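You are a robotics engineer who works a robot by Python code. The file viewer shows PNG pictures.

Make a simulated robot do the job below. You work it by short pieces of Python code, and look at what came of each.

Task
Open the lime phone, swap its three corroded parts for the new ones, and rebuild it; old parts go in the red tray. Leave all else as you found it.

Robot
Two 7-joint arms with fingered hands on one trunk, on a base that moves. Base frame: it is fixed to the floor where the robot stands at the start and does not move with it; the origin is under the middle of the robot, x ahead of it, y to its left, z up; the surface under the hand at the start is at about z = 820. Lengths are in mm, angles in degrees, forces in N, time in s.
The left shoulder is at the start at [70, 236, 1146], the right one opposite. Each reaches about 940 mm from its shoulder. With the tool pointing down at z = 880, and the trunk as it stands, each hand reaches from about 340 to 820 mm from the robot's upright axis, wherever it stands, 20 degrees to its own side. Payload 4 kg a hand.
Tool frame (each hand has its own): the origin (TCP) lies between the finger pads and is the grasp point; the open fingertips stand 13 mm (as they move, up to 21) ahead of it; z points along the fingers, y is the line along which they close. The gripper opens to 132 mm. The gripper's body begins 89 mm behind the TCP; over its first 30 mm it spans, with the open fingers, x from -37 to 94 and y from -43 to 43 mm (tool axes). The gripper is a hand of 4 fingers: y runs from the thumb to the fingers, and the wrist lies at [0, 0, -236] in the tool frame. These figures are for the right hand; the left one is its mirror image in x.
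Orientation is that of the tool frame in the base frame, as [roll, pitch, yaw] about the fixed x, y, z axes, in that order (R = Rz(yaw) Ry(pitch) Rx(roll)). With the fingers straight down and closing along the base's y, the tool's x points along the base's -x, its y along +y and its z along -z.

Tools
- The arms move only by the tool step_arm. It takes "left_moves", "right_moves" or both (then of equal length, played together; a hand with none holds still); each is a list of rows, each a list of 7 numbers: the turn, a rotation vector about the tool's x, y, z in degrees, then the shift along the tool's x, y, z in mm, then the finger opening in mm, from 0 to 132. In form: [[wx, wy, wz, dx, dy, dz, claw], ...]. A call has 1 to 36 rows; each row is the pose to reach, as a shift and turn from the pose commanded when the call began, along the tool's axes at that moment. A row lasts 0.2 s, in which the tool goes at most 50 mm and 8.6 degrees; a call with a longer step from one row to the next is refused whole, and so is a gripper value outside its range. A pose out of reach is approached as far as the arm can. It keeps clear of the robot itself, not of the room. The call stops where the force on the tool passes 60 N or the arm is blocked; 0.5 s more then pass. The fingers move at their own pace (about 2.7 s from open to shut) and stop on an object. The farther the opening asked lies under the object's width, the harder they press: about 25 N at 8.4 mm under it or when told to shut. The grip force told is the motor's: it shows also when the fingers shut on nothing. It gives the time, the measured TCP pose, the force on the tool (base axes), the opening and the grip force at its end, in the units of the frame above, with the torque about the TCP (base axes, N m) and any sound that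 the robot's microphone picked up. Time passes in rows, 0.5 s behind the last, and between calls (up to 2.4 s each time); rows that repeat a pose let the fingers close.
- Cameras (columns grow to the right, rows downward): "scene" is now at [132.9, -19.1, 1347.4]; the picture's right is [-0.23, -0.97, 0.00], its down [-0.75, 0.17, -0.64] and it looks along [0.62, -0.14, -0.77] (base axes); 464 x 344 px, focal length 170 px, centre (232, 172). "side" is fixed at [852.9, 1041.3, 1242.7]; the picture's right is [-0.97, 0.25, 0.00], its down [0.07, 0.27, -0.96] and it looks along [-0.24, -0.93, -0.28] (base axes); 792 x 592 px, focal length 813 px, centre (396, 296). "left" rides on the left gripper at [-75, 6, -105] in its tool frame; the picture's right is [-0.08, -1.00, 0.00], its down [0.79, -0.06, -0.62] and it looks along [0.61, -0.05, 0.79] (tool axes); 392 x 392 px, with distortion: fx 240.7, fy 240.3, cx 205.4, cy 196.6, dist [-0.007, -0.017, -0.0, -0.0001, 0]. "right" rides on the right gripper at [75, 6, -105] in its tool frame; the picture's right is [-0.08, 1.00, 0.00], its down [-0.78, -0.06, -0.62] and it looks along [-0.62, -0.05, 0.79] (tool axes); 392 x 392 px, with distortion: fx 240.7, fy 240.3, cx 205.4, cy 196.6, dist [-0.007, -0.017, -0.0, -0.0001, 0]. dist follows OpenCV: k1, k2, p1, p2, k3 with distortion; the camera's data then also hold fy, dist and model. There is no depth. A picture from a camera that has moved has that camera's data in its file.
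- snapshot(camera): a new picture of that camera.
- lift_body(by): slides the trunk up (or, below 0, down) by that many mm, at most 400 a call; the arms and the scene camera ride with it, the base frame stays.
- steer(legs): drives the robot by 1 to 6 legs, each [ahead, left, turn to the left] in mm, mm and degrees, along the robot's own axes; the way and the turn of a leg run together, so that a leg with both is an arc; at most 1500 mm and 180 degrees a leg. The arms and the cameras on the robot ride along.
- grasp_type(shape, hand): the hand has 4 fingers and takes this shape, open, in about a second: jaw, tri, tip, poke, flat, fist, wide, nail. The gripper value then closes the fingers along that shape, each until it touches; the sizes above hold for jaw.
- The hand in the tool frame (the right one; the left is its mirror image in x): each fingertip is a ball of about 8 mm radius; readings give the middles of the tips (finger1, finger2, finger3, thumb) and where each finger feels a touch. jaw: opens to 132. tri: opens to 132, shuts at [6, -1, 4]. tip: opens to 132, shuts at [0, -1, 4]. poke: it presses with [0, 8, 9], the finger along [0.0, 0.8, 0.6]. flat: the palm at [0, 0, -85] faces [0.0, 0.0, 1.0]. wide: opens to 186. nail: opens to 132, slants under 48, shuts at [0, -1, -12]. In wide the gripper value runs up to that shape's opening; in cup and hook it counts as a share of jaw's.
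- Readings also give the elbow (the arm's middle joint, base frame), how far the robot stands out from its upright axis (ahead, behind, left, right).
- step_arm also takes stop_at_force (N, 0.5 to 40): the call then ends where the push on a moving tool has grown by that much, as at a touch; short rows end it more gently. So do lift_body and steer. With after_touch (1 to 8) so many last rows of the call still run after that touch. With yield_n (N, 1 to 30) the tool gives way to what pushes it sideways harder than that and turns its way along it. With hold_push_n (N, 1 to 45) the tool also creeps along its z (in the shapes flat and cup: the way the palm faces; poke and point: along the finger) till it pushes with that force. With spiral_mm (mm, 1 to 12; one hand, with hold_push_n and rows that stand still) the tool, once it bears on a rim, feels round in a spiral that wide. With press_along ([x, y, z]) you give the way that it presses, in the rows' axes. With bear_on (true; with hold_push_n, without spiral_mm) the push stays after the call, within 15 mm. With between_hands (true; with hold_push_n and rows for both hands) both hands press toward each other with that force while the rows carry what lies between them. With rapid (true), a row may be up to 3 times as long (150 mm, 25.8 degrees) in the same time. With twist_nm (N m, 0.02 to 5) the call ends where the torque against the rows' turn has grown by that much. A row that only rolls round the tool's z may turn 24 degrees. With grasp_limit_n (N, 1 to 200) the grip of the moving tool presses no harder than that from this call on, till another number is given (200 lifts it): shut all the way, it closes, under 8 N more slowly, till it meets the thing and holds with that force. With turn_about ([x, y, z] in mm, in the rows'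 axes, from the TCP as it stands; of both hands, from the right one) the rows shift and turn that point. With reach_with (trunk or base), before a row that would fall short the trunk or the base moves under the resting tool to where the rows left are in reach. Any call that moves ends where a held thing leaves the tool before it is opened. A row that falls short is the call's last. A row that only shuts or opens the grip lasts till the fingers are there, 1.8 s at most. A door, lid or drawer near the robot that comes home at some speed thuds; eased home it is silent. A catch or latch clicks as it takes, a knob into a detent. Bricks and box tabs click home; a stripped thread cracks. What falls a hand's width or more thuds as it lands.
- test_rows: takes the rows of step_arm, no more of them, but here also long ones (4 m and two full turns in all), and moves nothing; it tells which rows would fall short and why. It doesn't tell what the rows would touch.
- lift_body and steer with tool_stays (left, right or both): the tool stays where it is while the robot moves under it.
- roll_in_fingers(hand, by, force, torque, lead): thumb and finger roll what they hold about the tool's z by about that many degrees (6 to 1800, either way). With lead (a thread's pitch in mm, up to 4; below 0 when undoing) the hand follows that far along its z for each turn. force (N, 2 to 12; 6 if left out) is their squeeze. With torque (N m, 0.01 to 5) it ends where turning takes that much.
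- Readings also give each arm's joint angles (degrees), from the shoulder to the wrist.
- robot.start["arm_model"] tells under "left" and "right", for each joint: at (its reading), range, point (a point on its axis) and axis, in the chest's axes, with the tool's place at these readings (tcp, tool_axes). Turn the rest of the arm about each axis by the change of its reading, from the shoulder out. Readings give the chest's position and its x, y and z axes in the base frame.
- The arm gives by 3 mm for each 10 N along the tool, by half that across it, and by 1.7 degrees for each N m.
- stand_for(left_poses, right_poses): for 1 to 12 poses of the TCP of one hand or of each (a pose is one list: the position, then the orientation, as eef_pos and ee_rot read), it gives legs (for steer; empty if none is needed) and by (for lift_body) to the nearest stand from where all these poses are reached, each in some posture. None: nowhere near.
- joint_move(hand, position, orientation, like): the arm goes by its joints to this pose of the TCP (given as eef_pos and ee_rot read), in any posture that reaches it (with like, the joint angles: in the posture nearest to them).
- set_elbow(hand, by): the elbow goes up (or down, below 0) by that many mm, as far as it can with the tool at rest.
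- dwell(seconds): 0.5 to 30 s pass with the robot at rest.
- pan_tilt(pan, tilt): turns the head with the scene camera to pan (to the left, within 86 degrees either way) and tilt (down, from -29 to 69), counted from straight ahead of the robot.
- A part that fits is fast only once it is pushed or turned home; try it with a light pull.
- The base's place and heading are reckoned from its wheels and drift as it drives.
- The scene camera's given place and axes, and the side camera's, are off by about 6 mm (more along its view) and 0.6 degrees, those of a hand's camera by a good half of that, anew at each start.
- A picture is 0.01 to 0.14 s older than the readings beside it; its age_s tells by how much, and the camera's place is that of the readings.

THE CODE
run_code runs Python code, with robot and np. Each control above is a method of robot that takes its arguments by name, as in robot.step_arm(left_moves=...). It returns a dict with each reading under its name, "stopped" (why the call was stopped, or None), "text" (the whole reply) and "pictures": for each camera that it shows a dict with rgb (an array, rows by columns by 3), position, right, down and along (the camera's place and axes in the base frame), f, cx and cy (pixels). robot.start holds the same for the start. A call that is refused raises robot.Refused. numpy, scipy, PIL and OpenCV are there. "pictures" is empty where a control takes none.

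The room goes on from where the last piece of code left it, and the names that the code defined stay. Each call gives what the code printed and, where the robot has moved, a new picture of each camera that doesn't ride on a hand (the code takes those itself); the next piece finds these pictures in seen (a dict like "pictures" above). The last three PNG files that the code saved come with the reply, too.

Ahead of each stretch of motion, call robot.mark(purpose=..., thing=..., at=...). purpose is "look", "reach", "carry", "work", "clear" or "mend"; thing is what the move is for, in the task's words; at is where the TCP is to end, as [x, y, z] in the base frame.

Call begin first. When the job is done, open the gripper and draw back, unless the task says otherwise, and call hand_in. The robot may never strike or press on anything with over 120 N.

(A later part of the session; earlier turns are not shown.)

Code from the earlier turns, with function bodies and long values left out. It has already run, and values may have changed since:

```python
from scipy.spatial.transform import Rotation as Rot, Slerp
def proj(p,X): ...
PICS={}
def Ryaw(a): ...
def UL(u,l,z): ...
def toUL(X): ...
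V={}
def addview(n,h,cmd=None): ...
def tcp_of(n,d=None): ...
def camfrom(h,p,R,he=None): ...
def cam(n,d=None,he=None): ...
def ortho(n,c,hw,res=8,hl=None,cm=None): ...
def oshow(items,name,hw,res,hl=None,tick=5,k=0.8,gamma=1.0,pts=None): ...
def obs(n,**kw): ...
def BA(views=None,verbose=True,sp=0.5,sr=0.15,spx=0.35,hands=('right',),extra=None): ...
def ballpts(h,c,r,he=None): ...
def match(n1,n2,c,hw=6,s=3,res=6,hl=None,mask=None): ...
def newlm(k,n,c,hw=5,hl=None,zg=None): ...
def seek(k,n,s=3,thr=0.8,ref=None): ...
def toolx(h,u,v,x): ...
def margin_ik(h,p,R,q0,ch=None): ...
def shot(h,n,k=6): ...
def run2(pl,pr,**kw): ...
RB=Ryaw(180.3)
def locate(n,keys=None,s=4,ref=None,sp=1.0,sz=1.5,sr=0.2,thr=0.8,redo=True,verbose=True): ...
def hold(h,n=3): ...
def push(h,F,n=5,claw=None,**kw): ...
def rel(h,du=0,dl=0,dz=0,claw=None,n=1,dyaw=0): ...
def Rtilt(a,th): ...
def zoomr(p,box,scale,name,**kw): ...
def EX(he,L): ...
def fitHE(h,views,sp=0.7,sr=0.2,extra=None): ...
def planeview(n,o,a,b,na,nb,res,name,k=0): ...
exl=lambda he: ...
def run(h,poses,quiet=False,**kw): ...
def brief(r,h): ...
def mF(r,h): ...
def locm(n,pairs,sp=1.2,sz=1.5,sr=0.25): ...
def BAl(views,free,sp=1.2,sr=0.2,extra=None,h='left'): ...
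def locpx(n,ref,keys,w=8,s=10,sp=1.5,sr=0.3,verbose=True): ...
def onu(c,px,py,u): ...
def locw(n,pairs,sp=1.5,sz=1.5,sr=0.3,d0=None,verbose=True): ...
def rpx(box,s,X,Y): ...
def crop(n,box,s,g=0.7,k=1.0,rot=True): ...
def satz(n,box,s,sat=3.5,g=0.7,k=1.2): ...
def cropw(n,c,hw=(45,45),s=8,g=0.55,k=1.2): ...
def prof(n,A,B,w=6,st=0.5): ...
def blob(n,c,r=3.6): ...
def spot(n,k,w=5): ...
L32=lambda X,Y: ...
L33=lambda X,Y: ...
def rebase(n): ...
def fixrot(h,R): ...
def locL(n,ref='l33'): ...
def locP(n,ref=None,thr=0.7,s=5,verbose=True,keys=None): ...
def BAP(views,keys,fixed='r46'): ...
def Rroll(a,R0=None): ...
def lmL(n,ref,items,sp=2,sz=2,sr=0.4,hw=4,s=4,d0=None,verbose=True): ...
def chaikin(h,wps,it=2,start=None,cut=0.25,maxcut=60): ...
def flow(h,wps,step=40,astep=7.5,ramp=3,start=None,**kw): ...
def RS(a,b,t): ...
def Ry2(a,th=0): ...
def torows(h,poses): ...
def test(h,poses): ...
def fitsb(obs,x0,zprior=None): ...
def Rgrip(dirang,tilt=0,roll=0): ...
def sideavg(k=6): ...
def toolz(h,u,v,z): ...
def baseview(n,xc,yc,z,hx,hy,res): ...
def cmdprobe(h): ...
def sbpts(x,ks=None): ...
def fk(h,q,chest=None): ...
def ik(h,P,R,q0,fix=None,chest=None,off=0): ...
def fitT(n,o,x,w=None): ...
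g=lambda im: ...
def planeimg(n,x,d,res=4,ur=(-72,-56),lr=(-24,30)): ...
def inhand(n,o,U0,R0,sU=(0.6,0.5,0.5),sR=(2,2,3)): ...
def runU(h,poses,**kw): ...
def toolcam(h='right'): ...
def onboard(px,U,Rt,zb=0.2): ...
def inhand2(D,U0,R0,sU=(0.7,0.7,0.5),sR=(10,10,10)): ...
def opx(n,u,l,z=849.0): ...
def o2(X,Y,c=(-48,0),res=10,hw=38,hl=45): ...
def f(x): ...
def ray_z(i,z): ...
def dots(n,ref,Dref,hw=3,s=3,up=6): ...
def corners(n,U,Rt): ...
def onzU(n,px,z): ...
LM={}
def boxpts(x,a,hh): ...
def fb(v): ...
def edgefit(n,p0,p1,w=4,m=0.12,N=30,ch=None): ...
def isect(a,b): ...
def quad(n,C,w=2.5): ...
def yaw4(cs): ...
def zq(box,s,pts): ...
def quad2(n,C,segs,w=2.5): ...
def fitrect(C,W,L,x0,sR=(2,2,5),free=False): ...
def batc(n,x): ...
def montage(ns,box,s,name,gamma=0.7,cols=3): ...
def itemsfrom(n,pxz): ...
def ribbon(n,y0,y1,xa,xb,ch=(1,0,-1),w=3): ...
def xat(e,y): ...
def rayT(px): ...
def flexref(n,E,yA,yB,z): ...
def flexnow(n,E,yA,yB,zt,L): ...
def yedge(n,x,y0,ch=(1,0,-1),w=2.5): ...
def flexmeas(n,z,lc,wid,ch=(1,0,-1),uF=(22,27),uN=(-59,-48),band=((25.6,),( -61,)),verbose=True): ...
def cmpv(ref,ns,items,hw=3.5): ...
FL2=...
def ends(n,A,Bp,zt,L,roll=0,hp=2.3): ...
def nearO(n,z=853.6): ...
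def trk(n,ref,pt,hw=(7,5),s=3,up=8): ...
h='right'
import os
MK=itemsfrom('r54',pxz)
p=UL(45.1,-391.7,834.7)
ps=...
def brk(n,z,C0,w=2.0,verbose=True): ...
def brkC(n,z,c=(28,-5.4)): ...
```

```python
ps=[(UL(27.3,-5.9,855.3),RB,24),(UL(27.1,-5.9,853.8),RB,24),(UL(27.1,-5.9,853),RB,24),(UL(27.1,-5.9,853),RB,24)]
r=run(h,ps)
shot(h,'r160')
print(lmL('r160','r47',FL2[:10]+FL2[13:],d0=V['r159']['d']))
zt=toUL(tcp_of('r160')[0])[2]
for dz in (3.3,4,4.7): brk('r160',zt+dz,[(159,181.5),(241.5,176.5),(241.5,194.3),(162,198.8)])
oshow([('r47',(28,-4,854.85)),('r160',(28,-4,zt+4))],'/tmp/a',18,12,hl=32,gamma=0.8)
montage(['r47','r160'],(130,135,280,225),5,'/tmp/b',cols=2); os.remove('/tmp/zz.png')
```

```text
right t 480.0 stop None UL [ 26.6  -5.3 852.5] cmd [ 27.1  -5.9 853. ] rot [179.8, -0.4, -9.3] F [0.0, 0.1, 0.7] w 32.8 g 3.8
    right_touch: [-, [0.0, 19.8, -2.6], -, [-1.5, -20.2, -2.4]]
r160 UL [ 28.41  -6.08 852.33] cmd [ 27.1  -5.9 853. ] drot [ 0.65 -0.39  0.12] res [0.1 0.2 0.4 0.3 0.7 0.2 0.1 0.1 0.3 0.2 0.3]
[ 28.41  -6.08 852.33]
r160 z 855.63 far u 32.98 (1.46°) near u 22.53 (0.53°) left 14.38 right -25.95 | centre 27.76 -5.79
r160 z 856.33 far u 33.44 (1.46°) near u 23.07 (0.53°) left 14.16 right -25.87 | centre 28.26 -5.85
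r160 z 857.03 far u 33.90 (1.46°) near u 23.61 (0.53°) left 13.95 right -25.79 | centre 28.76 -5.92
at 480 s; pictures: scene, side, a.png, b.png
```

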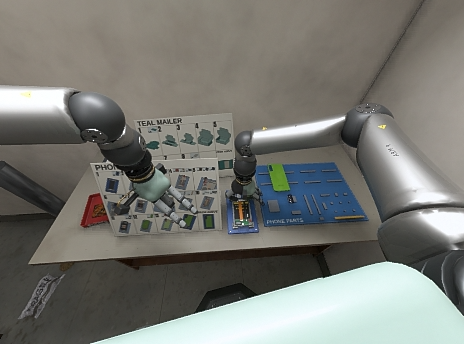

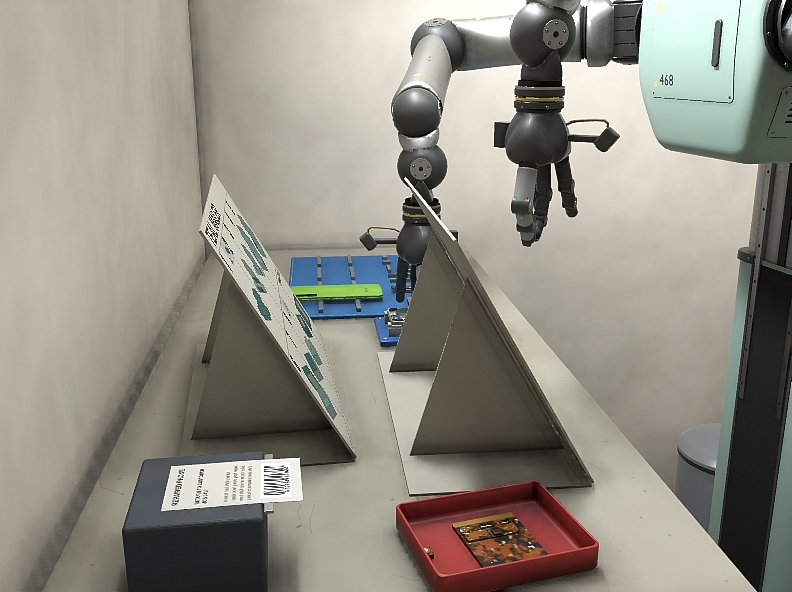

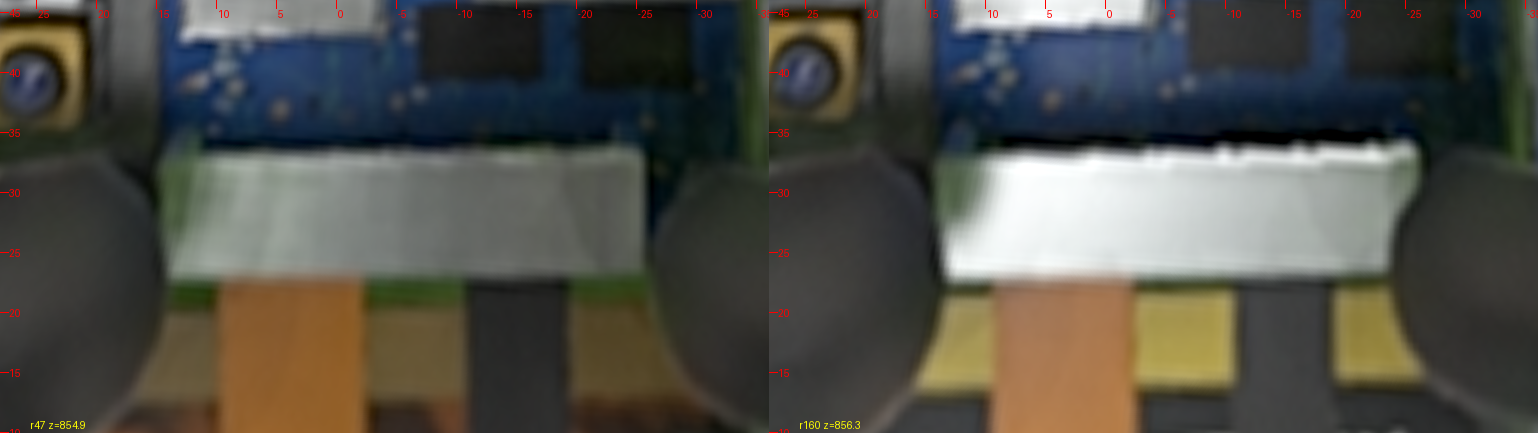

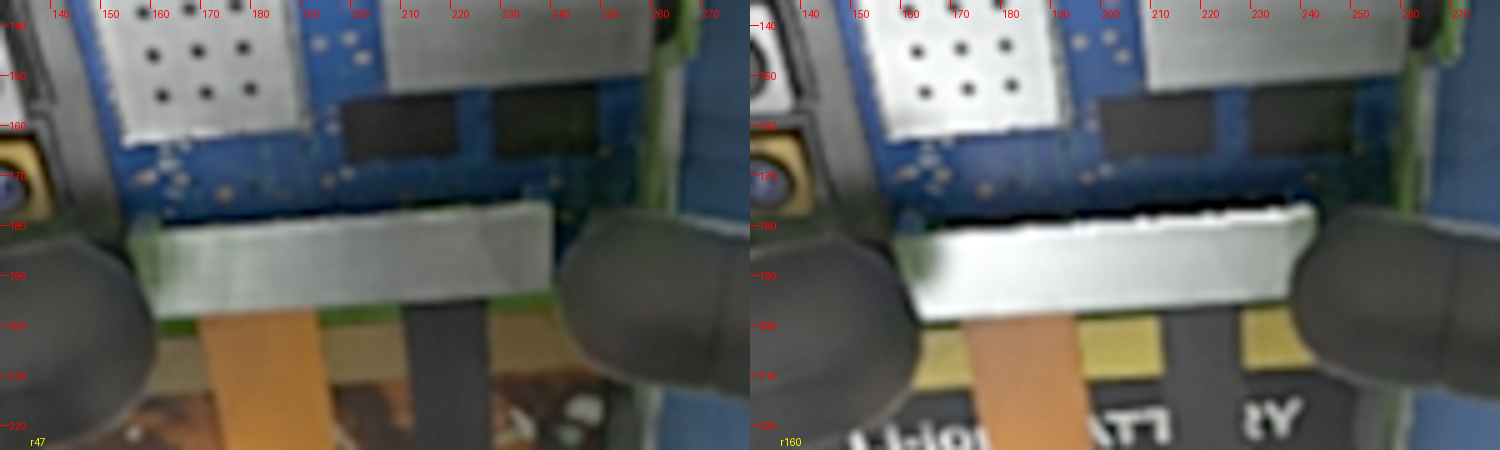

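```python
robot.mark(purpose='work',thing='press the bracket home',at=[float(x) for x in UL(27.2,-5.5,849.2)])
R1=Ryaw(179.85)
ps=[(UL(27.2,-5.45,z),R1,24) for z in (852.8,852.2,851.5,850.8,850.1,849.5,849.5)]
r=run(h,ps)
shot(h,'r161')
print(lmL('r161','r47',FL2[:10]+FL2[13:],d0=V['r160']['d']))
brk('r161',854.85,brkC('r161',854.85))
oshow([('r47',(28,-4,854.85)),('r161',(28,-4,854.85))],'/tmp/a',18,12,hl=32,gamma=0.8)
```

```text
right t 481.9 stop None UL [ 26.1  -5.  850.1] cmd [ 27.2  -5.4 849.5] rot [179.8, -0.4, -9.8] F [0.3, 1.0, 3.3] w 29.1 g 4.0
    right_touch: [-, [-0.9, 19.0, -3.6], -, [-0.9, -19.1, -3.5]] | heard: snap
r161 UL [ 27.86  -3.97 849.63] cmd [ 27.2   -5.45 849.5 ] drot [0.01 0.17 0.17] res [0.1 0.6 0.2 0.5 0.6 0.4 0.3 0.2 0.6 0.3 1.1]
[ 27.86  -3.97 849.63]
r161 z 854.85 far u 33.27 (0.51°) near u 22.86 (-0.72°) left 14.76 right -25.78 | centre 28.06 -5.51
at 482 s; pictures: scene, side, a.png
```

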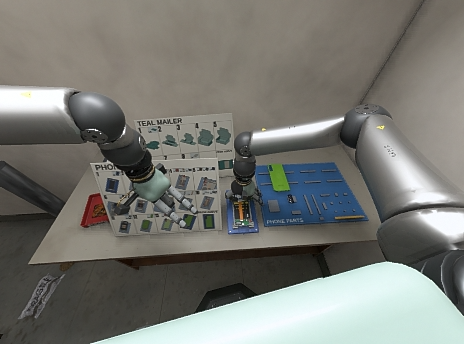

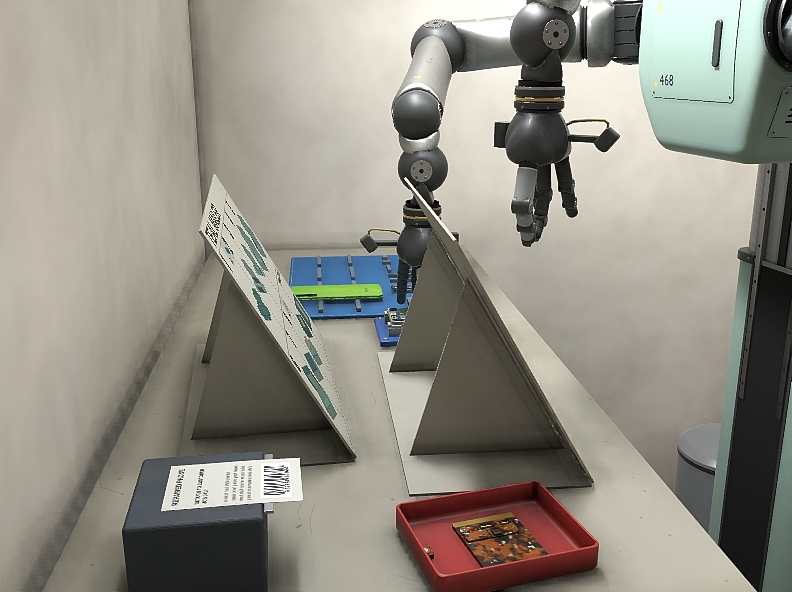

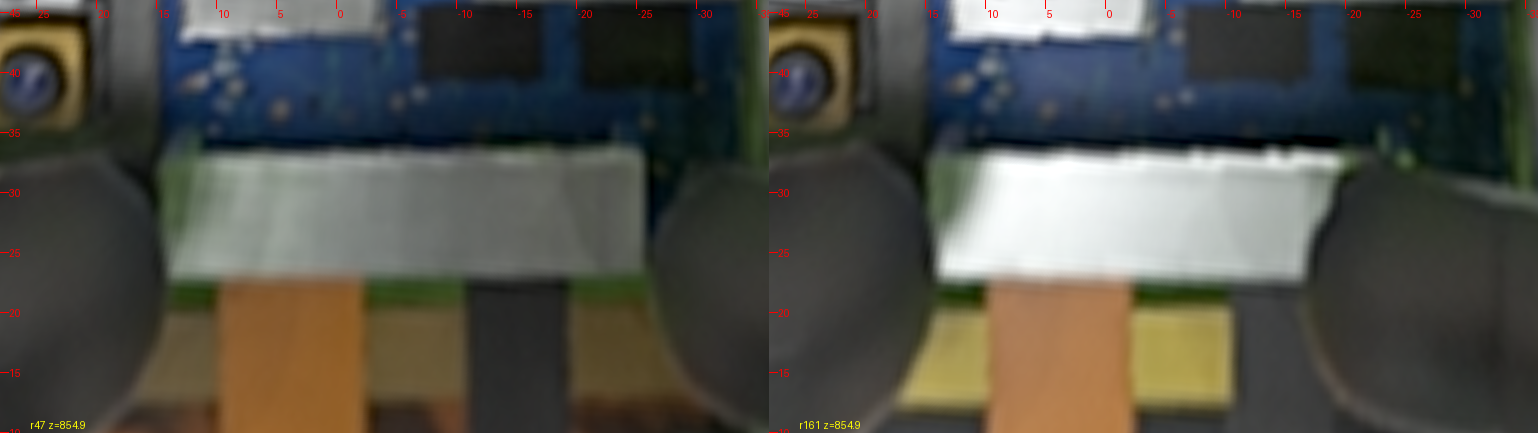

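```python
robot.mark(purpose='clear',thing='bracket',at=[float(x) for x in UL(27.2,-5.45,866)])
ps=[(UL(27.2,-5.45,849.7),R1,33),(UL(27.2,-5.45,850.3),R1,38),(UL(27.2,-5.45,851.5),R1,40),(UL(27.2,-5.45,855),R1,40),(UL(27.2,-5.45,860),R1,40),(UL(27.2,-5.45,864),R1,40)]
r=run(h,ps)
shot(h,'r162')
print(lmL('r162','r46',FL2[:10]+FL2[13:],d0=V['r160']['d']))
brk('r162',854.85,brkC('r162',854.85))
oshow([('r46',(28,-4,854.85)),('r162',(28,-4,854.85))],'/tmp/a',18,12,hl=32,gamma=0.8)
montage(['r45','r162'],(0,0,392,392),2,'/tmp/b',cols=2); os.remove('/tmp/zz.png')
```

```text
right t 484.2 stop None UL [ 25.5  -4.6 863.5] cmd [ 27.2  -5.4 864. ] rot [179.8, -0.4, -9.8] F [0.1, 0.3, 0.0] w 40.3 g 0.0
r162 UL [ 28.07  -3.8  862.88] cmd [ 27.2   -5.45 864.  ] drot [0.16 0.22 0.02] res [0.1 0.1 1.2 0.1 0.3 0.4 0.2 0.2 0.2 0.6 0.8 0.9]
[ 28.07  -3.8  862.88]
r162 z 854.85 far u 33.27 (0.32°) near u 22.85 (-0.00°) left 14.70 right -25.40 | centre 28.06 -5.35
at 484 s; pictures: scene, side, a.png, b.png
```

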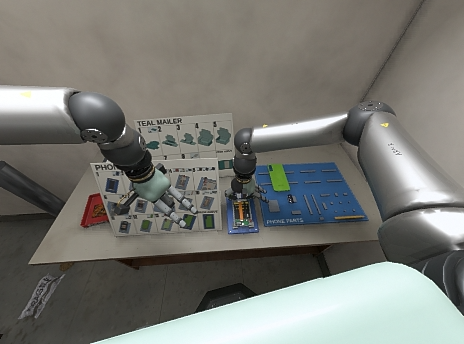

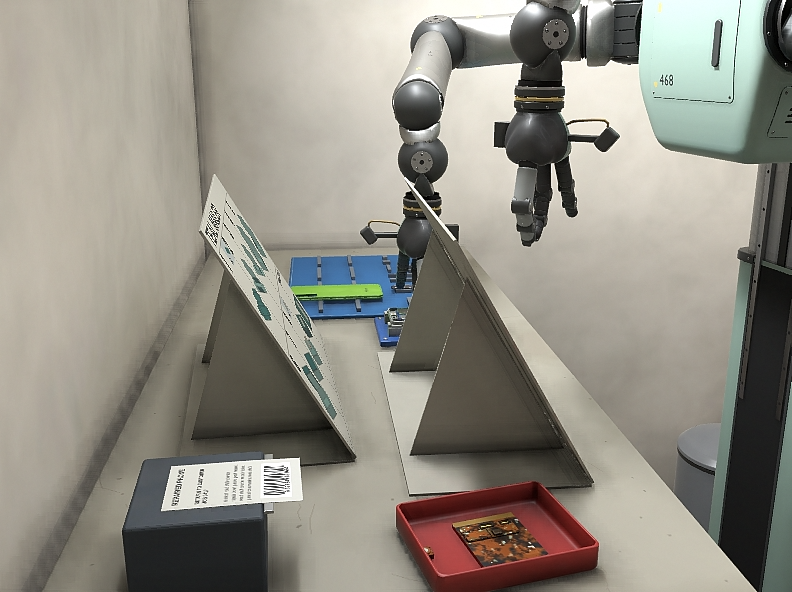

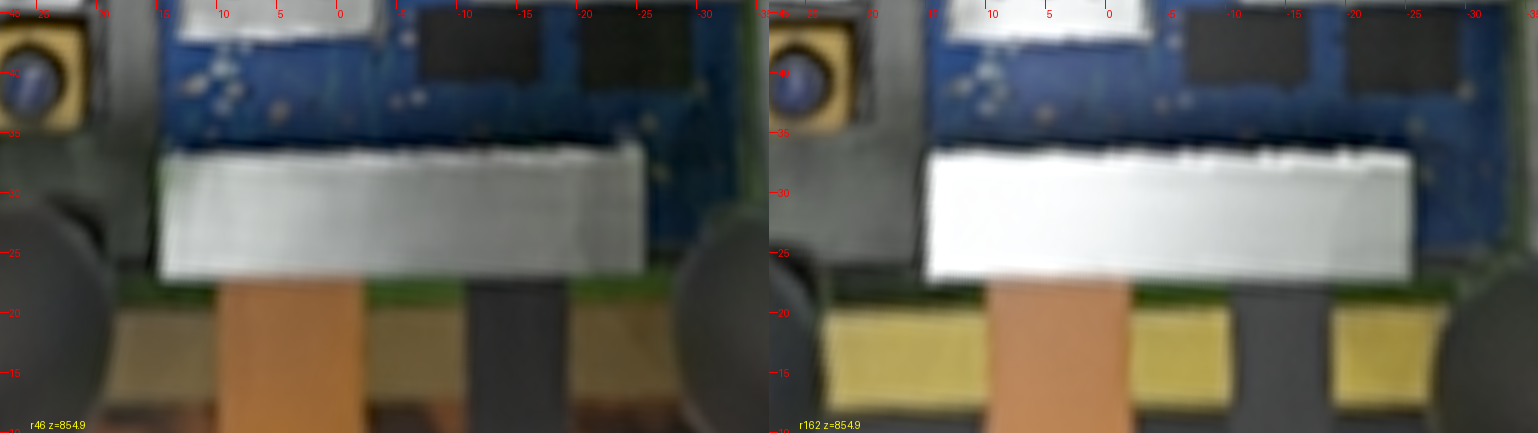

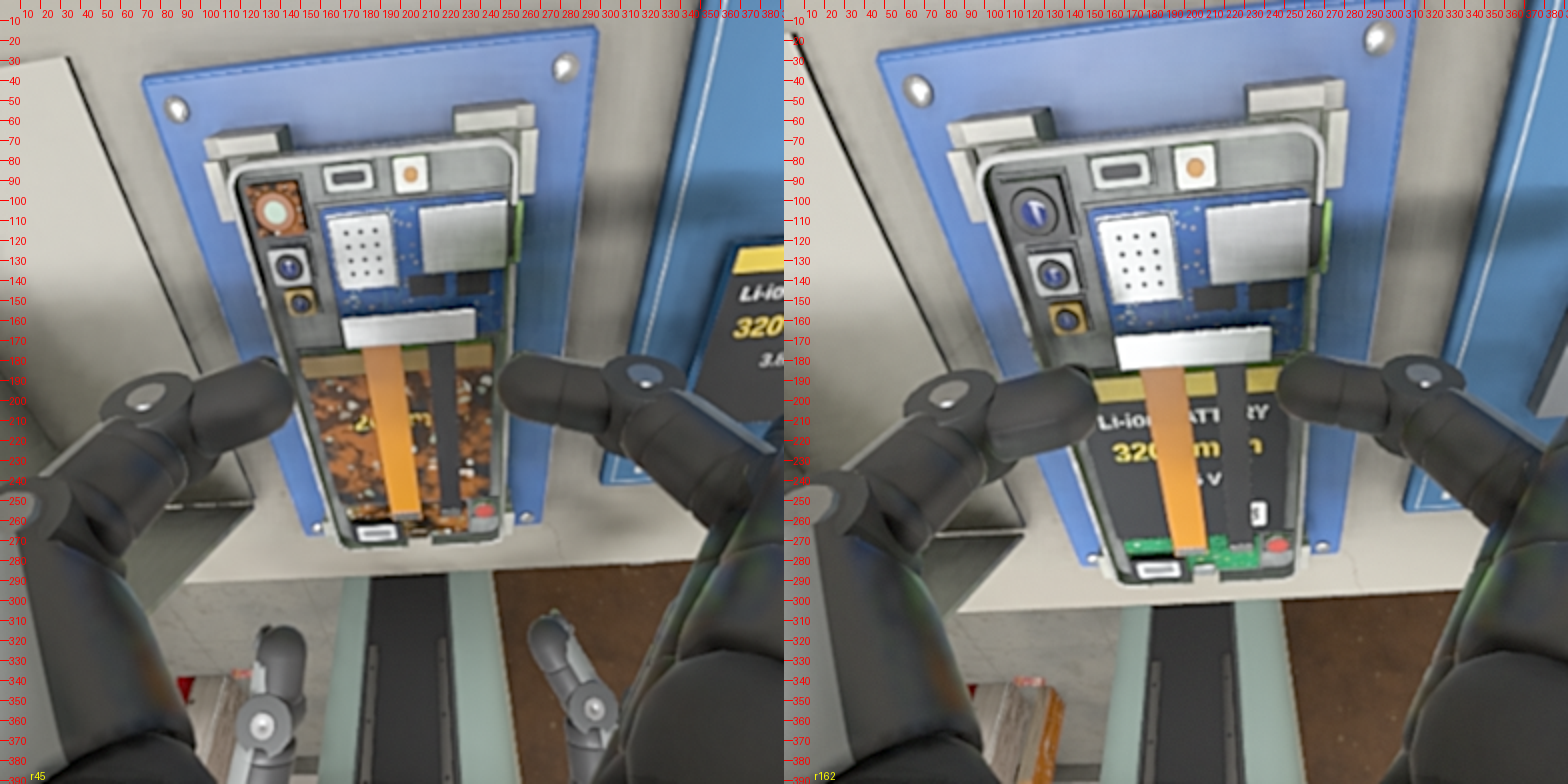

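```python
for i in range(25,45):
    n='r%d'%i
    if n in V: print(n,'cmd',toUL(V[n]['cmd'][0]).round(1),'true',toUL(tcp_of(n)[0]).round(1),'d',V[n]['d'].round(2),'w',V[n].get('w_'), Rot.from_matrix(V[n]['cmd'][1]).as_euler('xyz',degrees=True).round(1))
montage(['r%d'%i for i in range(33,45) if 'r%d'%i in V],(0,0,392,392),1,'/tmp/a',cols=4); os.remove('/tmp/zz.png')
print([k for k in PICS.keys() if not (k[0] in 'rl' and k[1:].isdigit())])
print(sorted(os.listdir('/tmp'))[:100])
```

```text
r25 cmd [ 22.    0.5 862. ] true [ 23.4   0.6 862. ] d [ 1.42 -0.18 -0.04 -0.   -0.02 -0.04] w 90.1 [180.    0.   -9.5]
r26 cmd [ 20.8  -0.7 860.2] true [ 20.8  -0.7 860.2] d [0. 0. 0. 0. 0. 0.] w 60.6 [180.    0.   -9.5]
r27 cmd [ 20.8  -0.7 860.2] true [ 22.6   1.  858.9] d [ 2.09  1.38 -1.3   0.09 -0.16  0.11] w 60.6 [180.    0.   -9.5]
r28 cmd [ 22.6  10.  858.9] true [ 22.6  10.  858.9] d [0. 0. 0. 0. 0. 0.] w 60.1 [180.    0.   -9.5]
r29 cmd [ 22.6   5.1 852.9] true [ 22.8   4.  853.7] d [-0.05 -1.12  0.79  0.   -0.18 -0.04] w 95.1 [180.    0.   -9.5]
r30 cmd [ 50.    0.5 880. ] true [ 49.6  -0.6 880.8] d [-0.6  -1.    0.82 -0.03 -0.04  0.01] w 95.1 [180.    0.   -9.5]
r31 cmd [124.5  28.2 876. ] true [124.5  28.2 876. ] d [0. 0. 0. 0. 0. 0.] w 132.2 [-180.     0.   -99.5]
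r32 cmd [114.5  28.2 876. ] true [114.5  28.2 876. ] d [0. 0. 0. 0. 0. 0.] w 115.5 [-180.     0.   -99.5]
r33 cmd [114.5  27.4 863. ] true [114.5  27.4 863. ] d [0. 0. 0. 0. 0. 0.] w 112.2 [-180.     0.   -99.5]
r34 cmd [114.5  27.4 854.5] true [114.5  27.4 854.5] d [0. 0. 0. 0. 0. 0.] w 112.2 [-180.     0.   -99.5]
r35 cmd [114.5  27.4 854.5] true [114.5  27.4 854.5] d [0. 0. 0. 0. 0. 0.] w 112.2 [-180.     0.   -99.5]
r36 cmd [114.5  27.4 851.5] true [114.5  27.4 851.5] d [0. 0. 0. 0. 0. 0.] w 112.0 [-180.     0.   -99.5]
r37 cmd [114.5  27.4 877. ] true [114.5  27.4 877. ] d [0. 0. 0. 0. 0. 0.] w 105.9 [-180.     0.   -99.5]
r38 cmd [ -4.   -0.5 884. ] true [ -4.   -0.5 884. ] d [0. 0. 0. 0. 0. 0.] w 92.7 [180.    0.   -9.5]
r39 cmd [ -3.   -0.1 858.4] true [ -3.   -0.1 858.4] d [0. 0. 0. 0. 0. 0.] w 72.9 [180.    0.   -9.5]
r40 cmd [ -3.   -0.1 878.4] true [ -3.   -0.1 878.4] d [0. 0. 0. 0. 0. 0.] w 84.9 [180.    0.   -9.5]
r41 cmd [ -4.6   0.1 871.9] true [ -4.6   0.1 871.9] d [0. 0. 0. 0. 0. 0.] w 85.2 [180.    0.   -9.5]
r42 cmd [ 159. -196.  864.] true [ 159. -196.  864.] d [0. 0. 0. 0. 0. 0.] w 85.2 [180.    0.   -9.5]
r43 cmd [ 159.  -196.   842.4] true [ 159.  -196.   842.4] d [0. 0. 0. 0. 0. 0.] w 85.2 [180.    0.   -9.5]
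r44 cmd [ 159.  -196.   870.4] true [ 159.  -196.   870.4] d [0. 0. 0. 0. 0. 0.] w 119.3 [180.    0.   -9.5]
['g1', 'g2', 'g3', 'S', 'Sc', 'l23b', 'S2', 'l32b']
['a.png', 'b.png', 'c.png']
at 484 s; pictures: a.png
```

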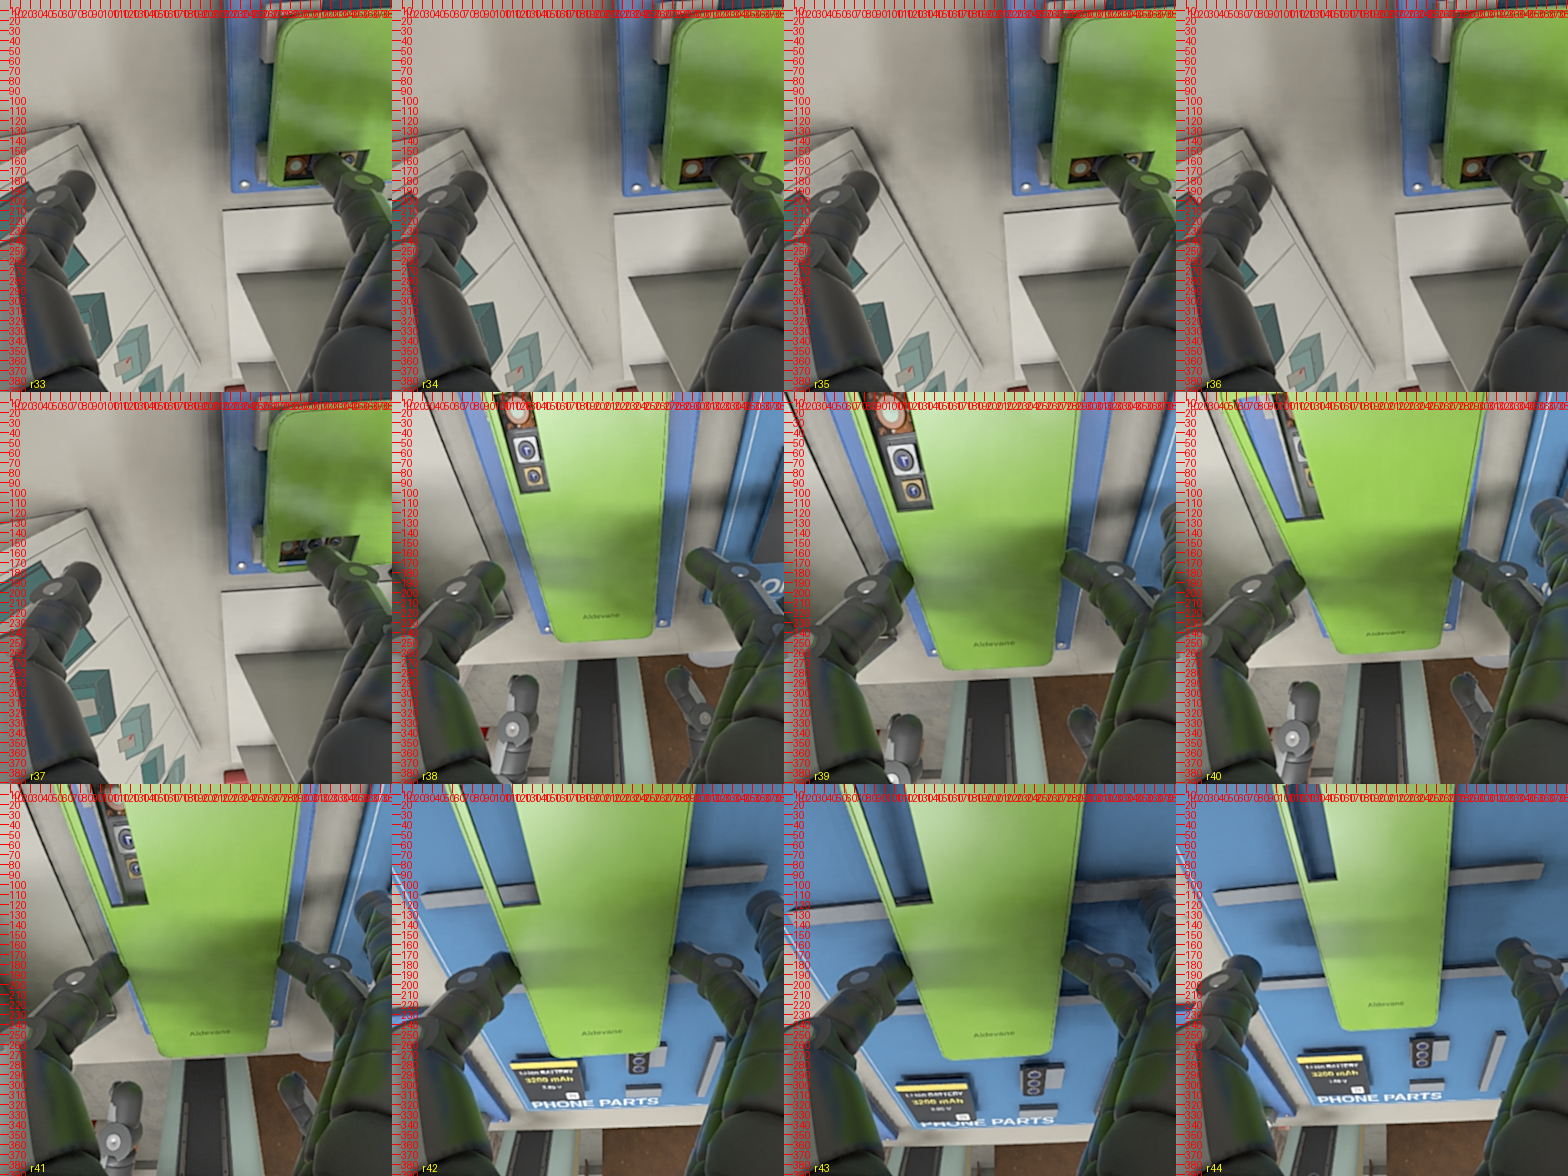

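```python
for k in ['g1','g2','g3','S','Sc','S2']: print(k, np.asarray(PICS[k]['rgb']).shape)
montage(['g1','g2','g3'],(0,0,392,392),2,'/tmp/a',cols=2,gamma=1.0); os.remove('/tmp/zz.png')
montage(['r%d'%i for i in (1,2,3,4,11,14,24,25,26,27,29,30) if 'r%d'%i in PICS],(0,0,392,392),1,'/tmp/b',cols=4); os.remove('/tmp/zz.png')
ls=[k for k in PICS if k[0]=='l' and k[1:].isdigit() and int(k[1:])<=40]; print(ls)
```

```text
g1 (392, 392, 3)
g2 (392, 392, 3)
g3 (392, 392, 3)
S (592, 792, 3)
Sc (344, 464, 3)
S2 (592, 792, 3)
['l1', 'l2', 'l3', 'l4', 'l5', 'l6', 'l7', 'l8', 'l9', 'l10', 'l11', 'l12', 'l13', 'l14', 'l15', 'l16', 'l17', 'l18', 'l19', 'l20', 'l21', 'l22', 'l23', 'l24', 'l25', 'l26', 'l27', 'l28', 'l29', 'l30', 'l31', 'l32', 'l33', 'l34', 'l35', 'l36', 'l37', 'l38', 'l39', 'l40']
at 484 s; pictures: a.png, b.png
```

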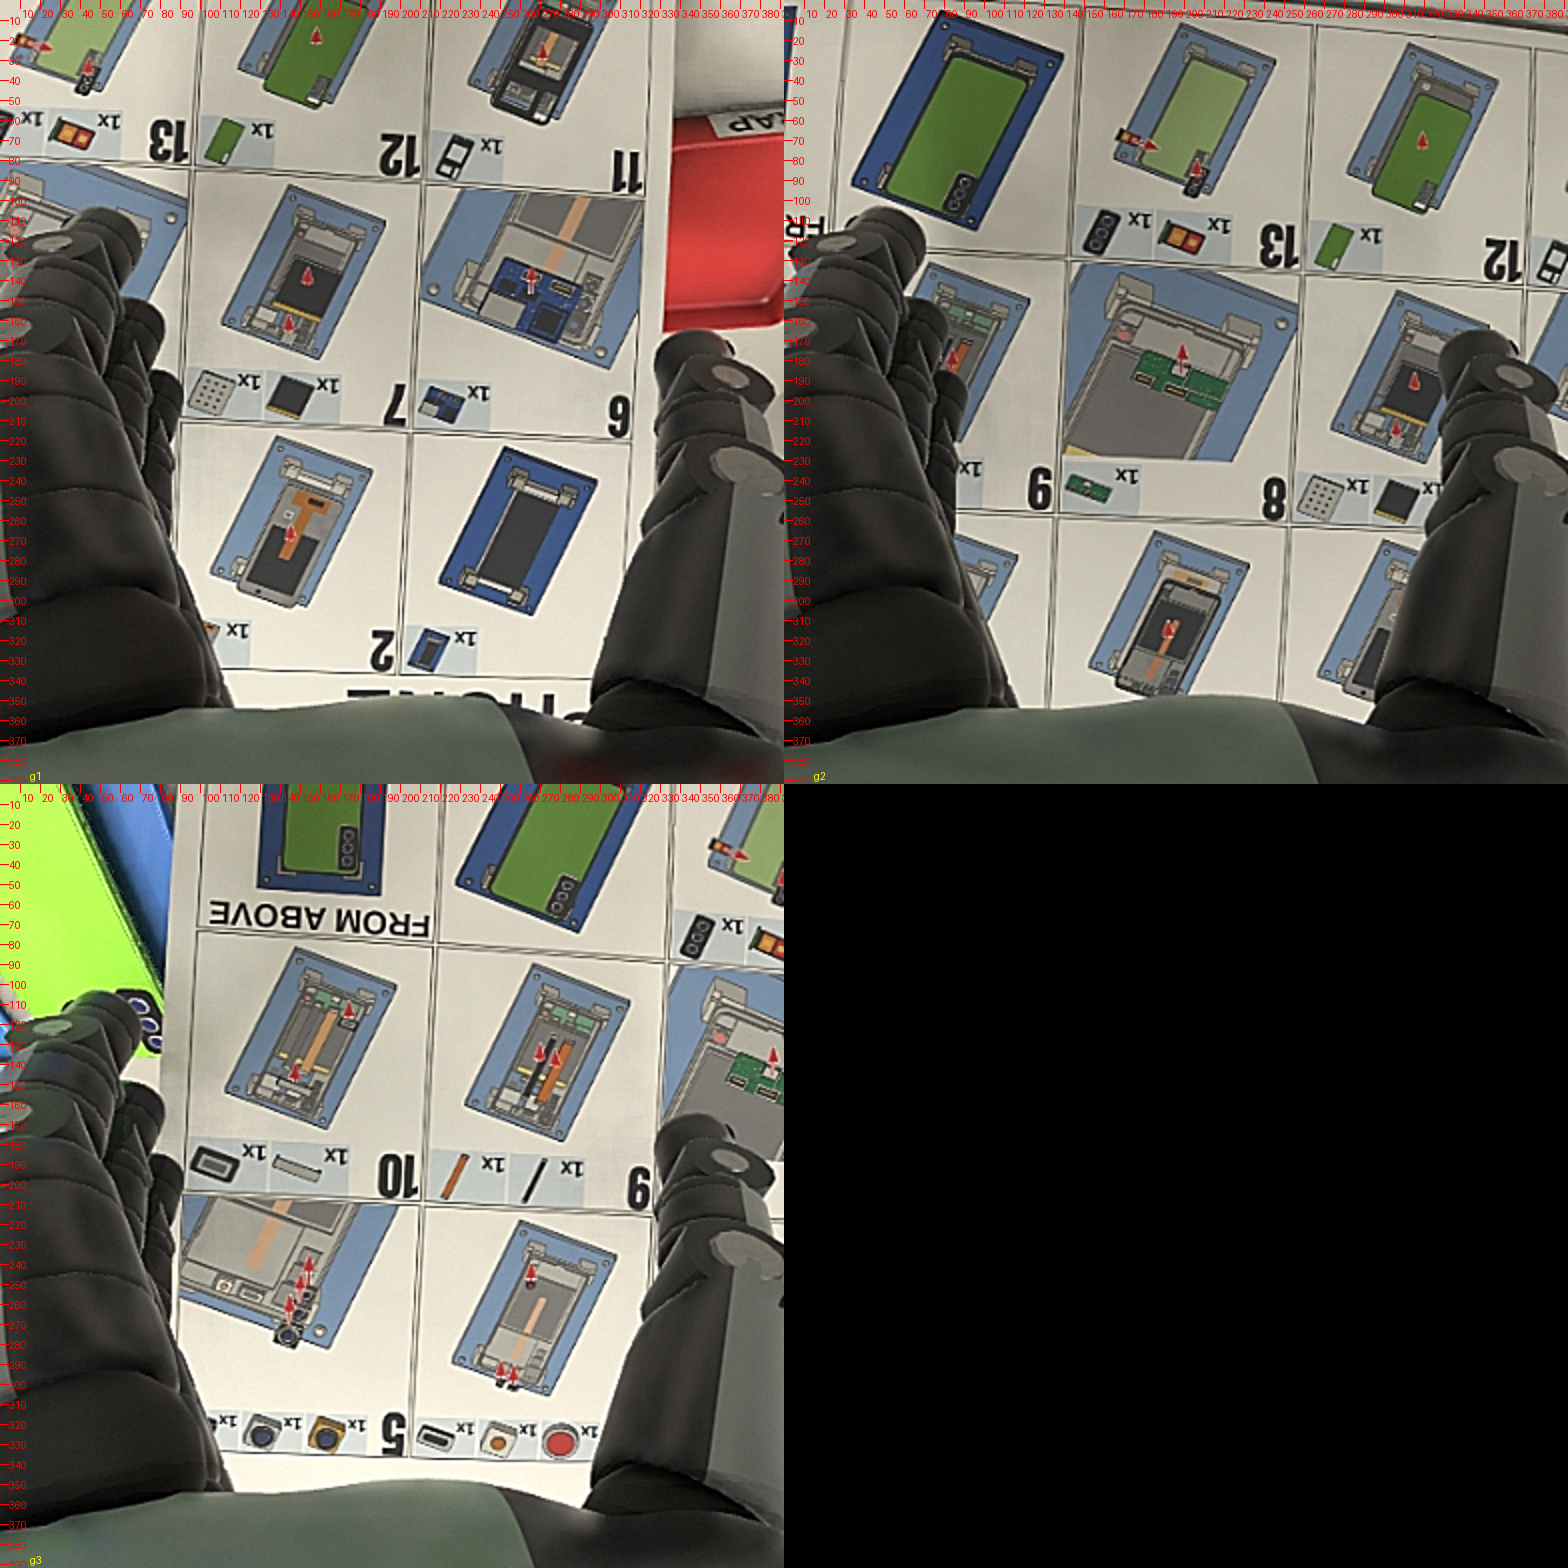

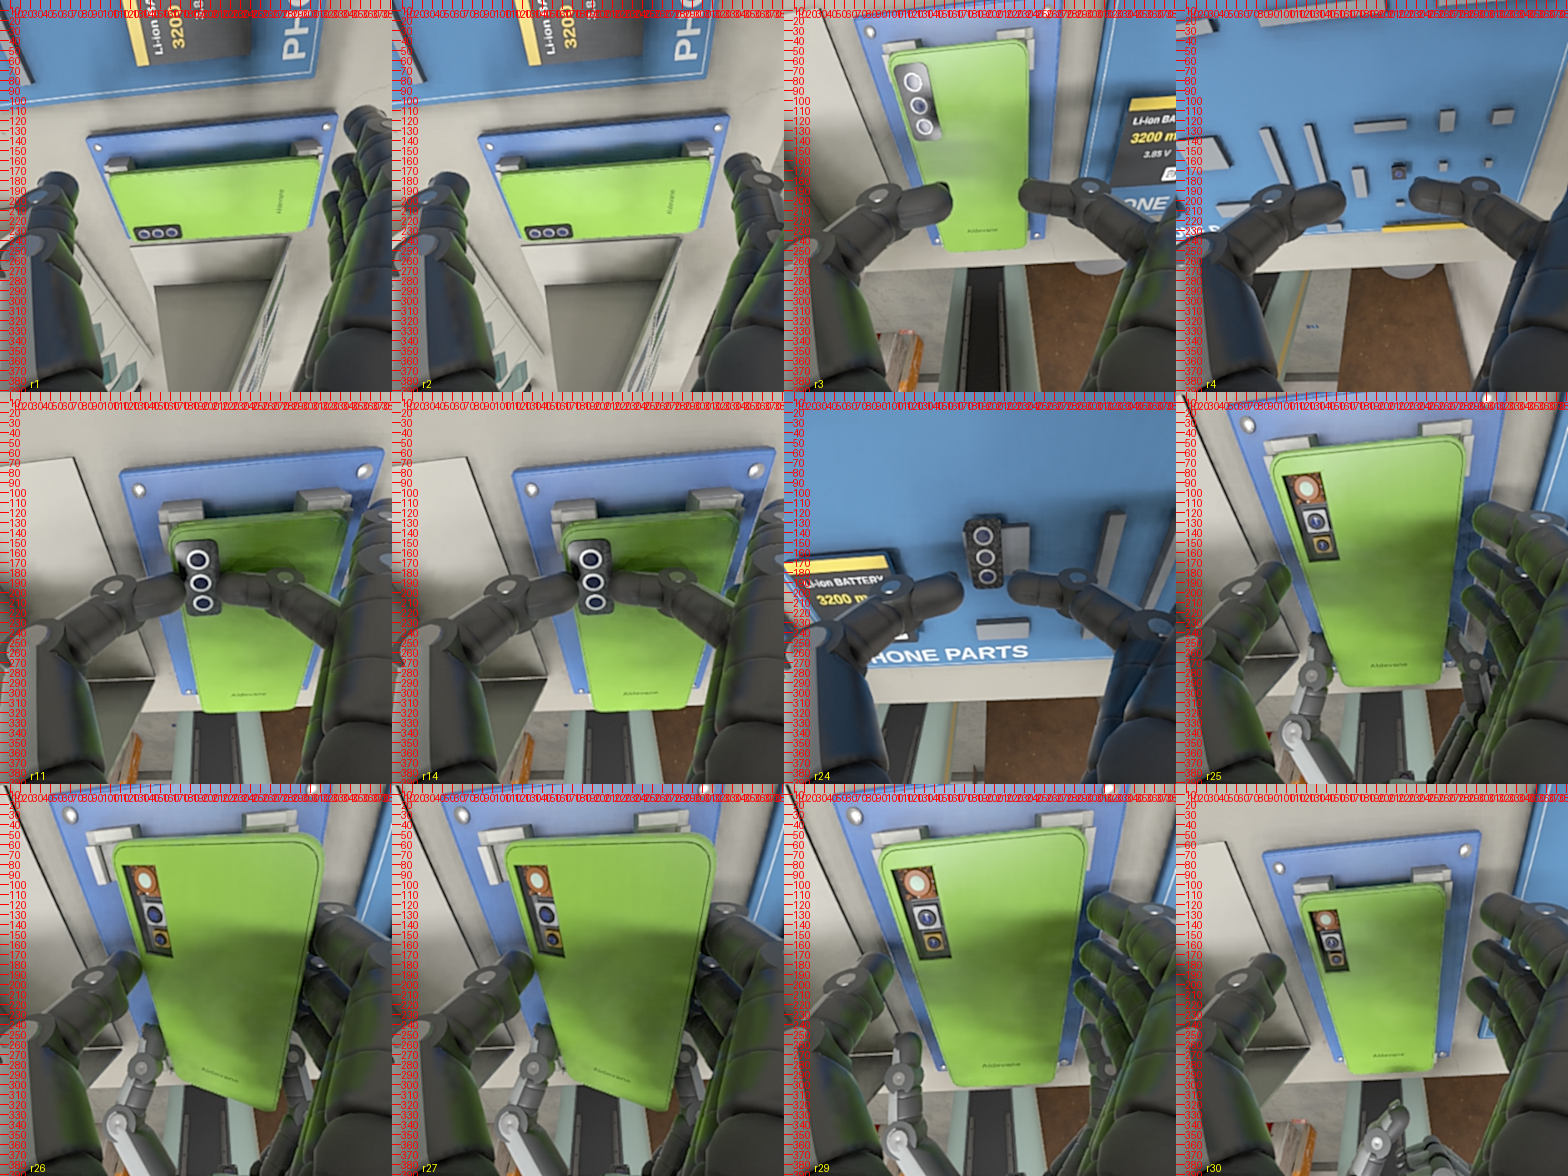

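```python
oshow([('r162',(55,0,853.5)),('r45',(55,0,853.5))],'/tmp/a',42,8,hl=48,gamma=0.8)
oshow([('r162',(-50,0,853.5)),('r155',(-50,0,853.5))],'/tmp/b',42,8,hl=48,gamma=0.8)
oshow([('r29',(55,0,856.7)),('r25',(55,0,856.7))],'/tmp/c',42,8,hl=48,gamma=0.9)
print(LM)
```

```text
{'PH': array([-158.63,  -75.76,  464.5 ]), 'b32': array([  10.73, -122.71,  838.47]), 'bLi': array([  23.78, -121.71,  838.48]), 'bY': array([  35.84, -108.66,  838.64]), 'chip': array([ 38.88, -18.52, 850.57]), 'ear': array([ 72.  ,   6.45, 850.89]), 'fc': array([ 71.51,  -9.3 , 851.59]), 'gold': array([ 39.12,  25.66, 852.64]), 'le1': array([ 64.53,  26.7 , 858.87]), 'le2': array([ 51.54,  26.6 , 859.  ]), 'le3': array([ 38.53,  26.53, 858.78]), 'logo': array([-58.6 ,   0.03, 856.76]), 'mb1': array([ 38.64,   9.72, 850.72]), 'mb3': array([ 60.53,  -6.47, 849.96]), 'mb4': array([ 36.07, -27.97, 850.2 ]), 'pA': array([-89.58, -42.54, 845.08]), 'pB': array([-88.34, -23.13, 847.07]), 'pBr': array([  47.31, -368.85,  834.83]), 'pC': array([-89.68,  22.45, 848.46]), 'pD': array([-90.15,  41.53, 844.92]), 'pF1': array([  53.17, -296.9 ,  835.52]), 'pF2': array([  53.07, -333.05,  835.33]), 'pLC': array([   9.09, -365.99,  835.35]), 'pLC2': array([ -22.34, -365.36,  834.8 ]), 'pMB1': array([  50.78, -216.29,  834.81]), 'pMB2': array([ 223.75, -262.09,  836.15]), 'pMB3': array([  20.04, -252.42,  835.17]), 'pSB1': array([-328.88, -169.05,  576.67]), 'qAR': array([ -58.78, -222.06,  827.83]), 'qF1': array([  52.1 , -295.9 ,  835.24]), 'qMB': array([  48.5 , -251.36,  834.09]), 'qSB1': array([ -23.23, -214.72,  834.47]), 'qSB2': array([ -22.85, -253.08,  834.91]), 'sBL': array([-96.36,  51.99, 831.98]), 'sBR': array([-95.61, -53.16, 831.91]), 'sTL': array([ 89.2 ,  53.83, 831.61]), 'sTR': array([ 90.11,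 -51.36, 831.89]), 'sh1': array([ 56.4 ,   7.41, 851.54]), 'sh2': array([ 48.32,   3.09, 851.52]), 'silv': array([ 51.1 ,  25.67, 853.87]), 'tP1': array([ 10284.3 ,  -1226.15, -15890.6 ]), 'tP2': array([ 83.97, -21.46, 848.36]), 'tP3': array([ 80.11, -38.09, 848.15]), 'tP4': array([ 80.23,  39.06, 848.8 ])}
at 484 s; pictures: a.png, b.png, c.png
```

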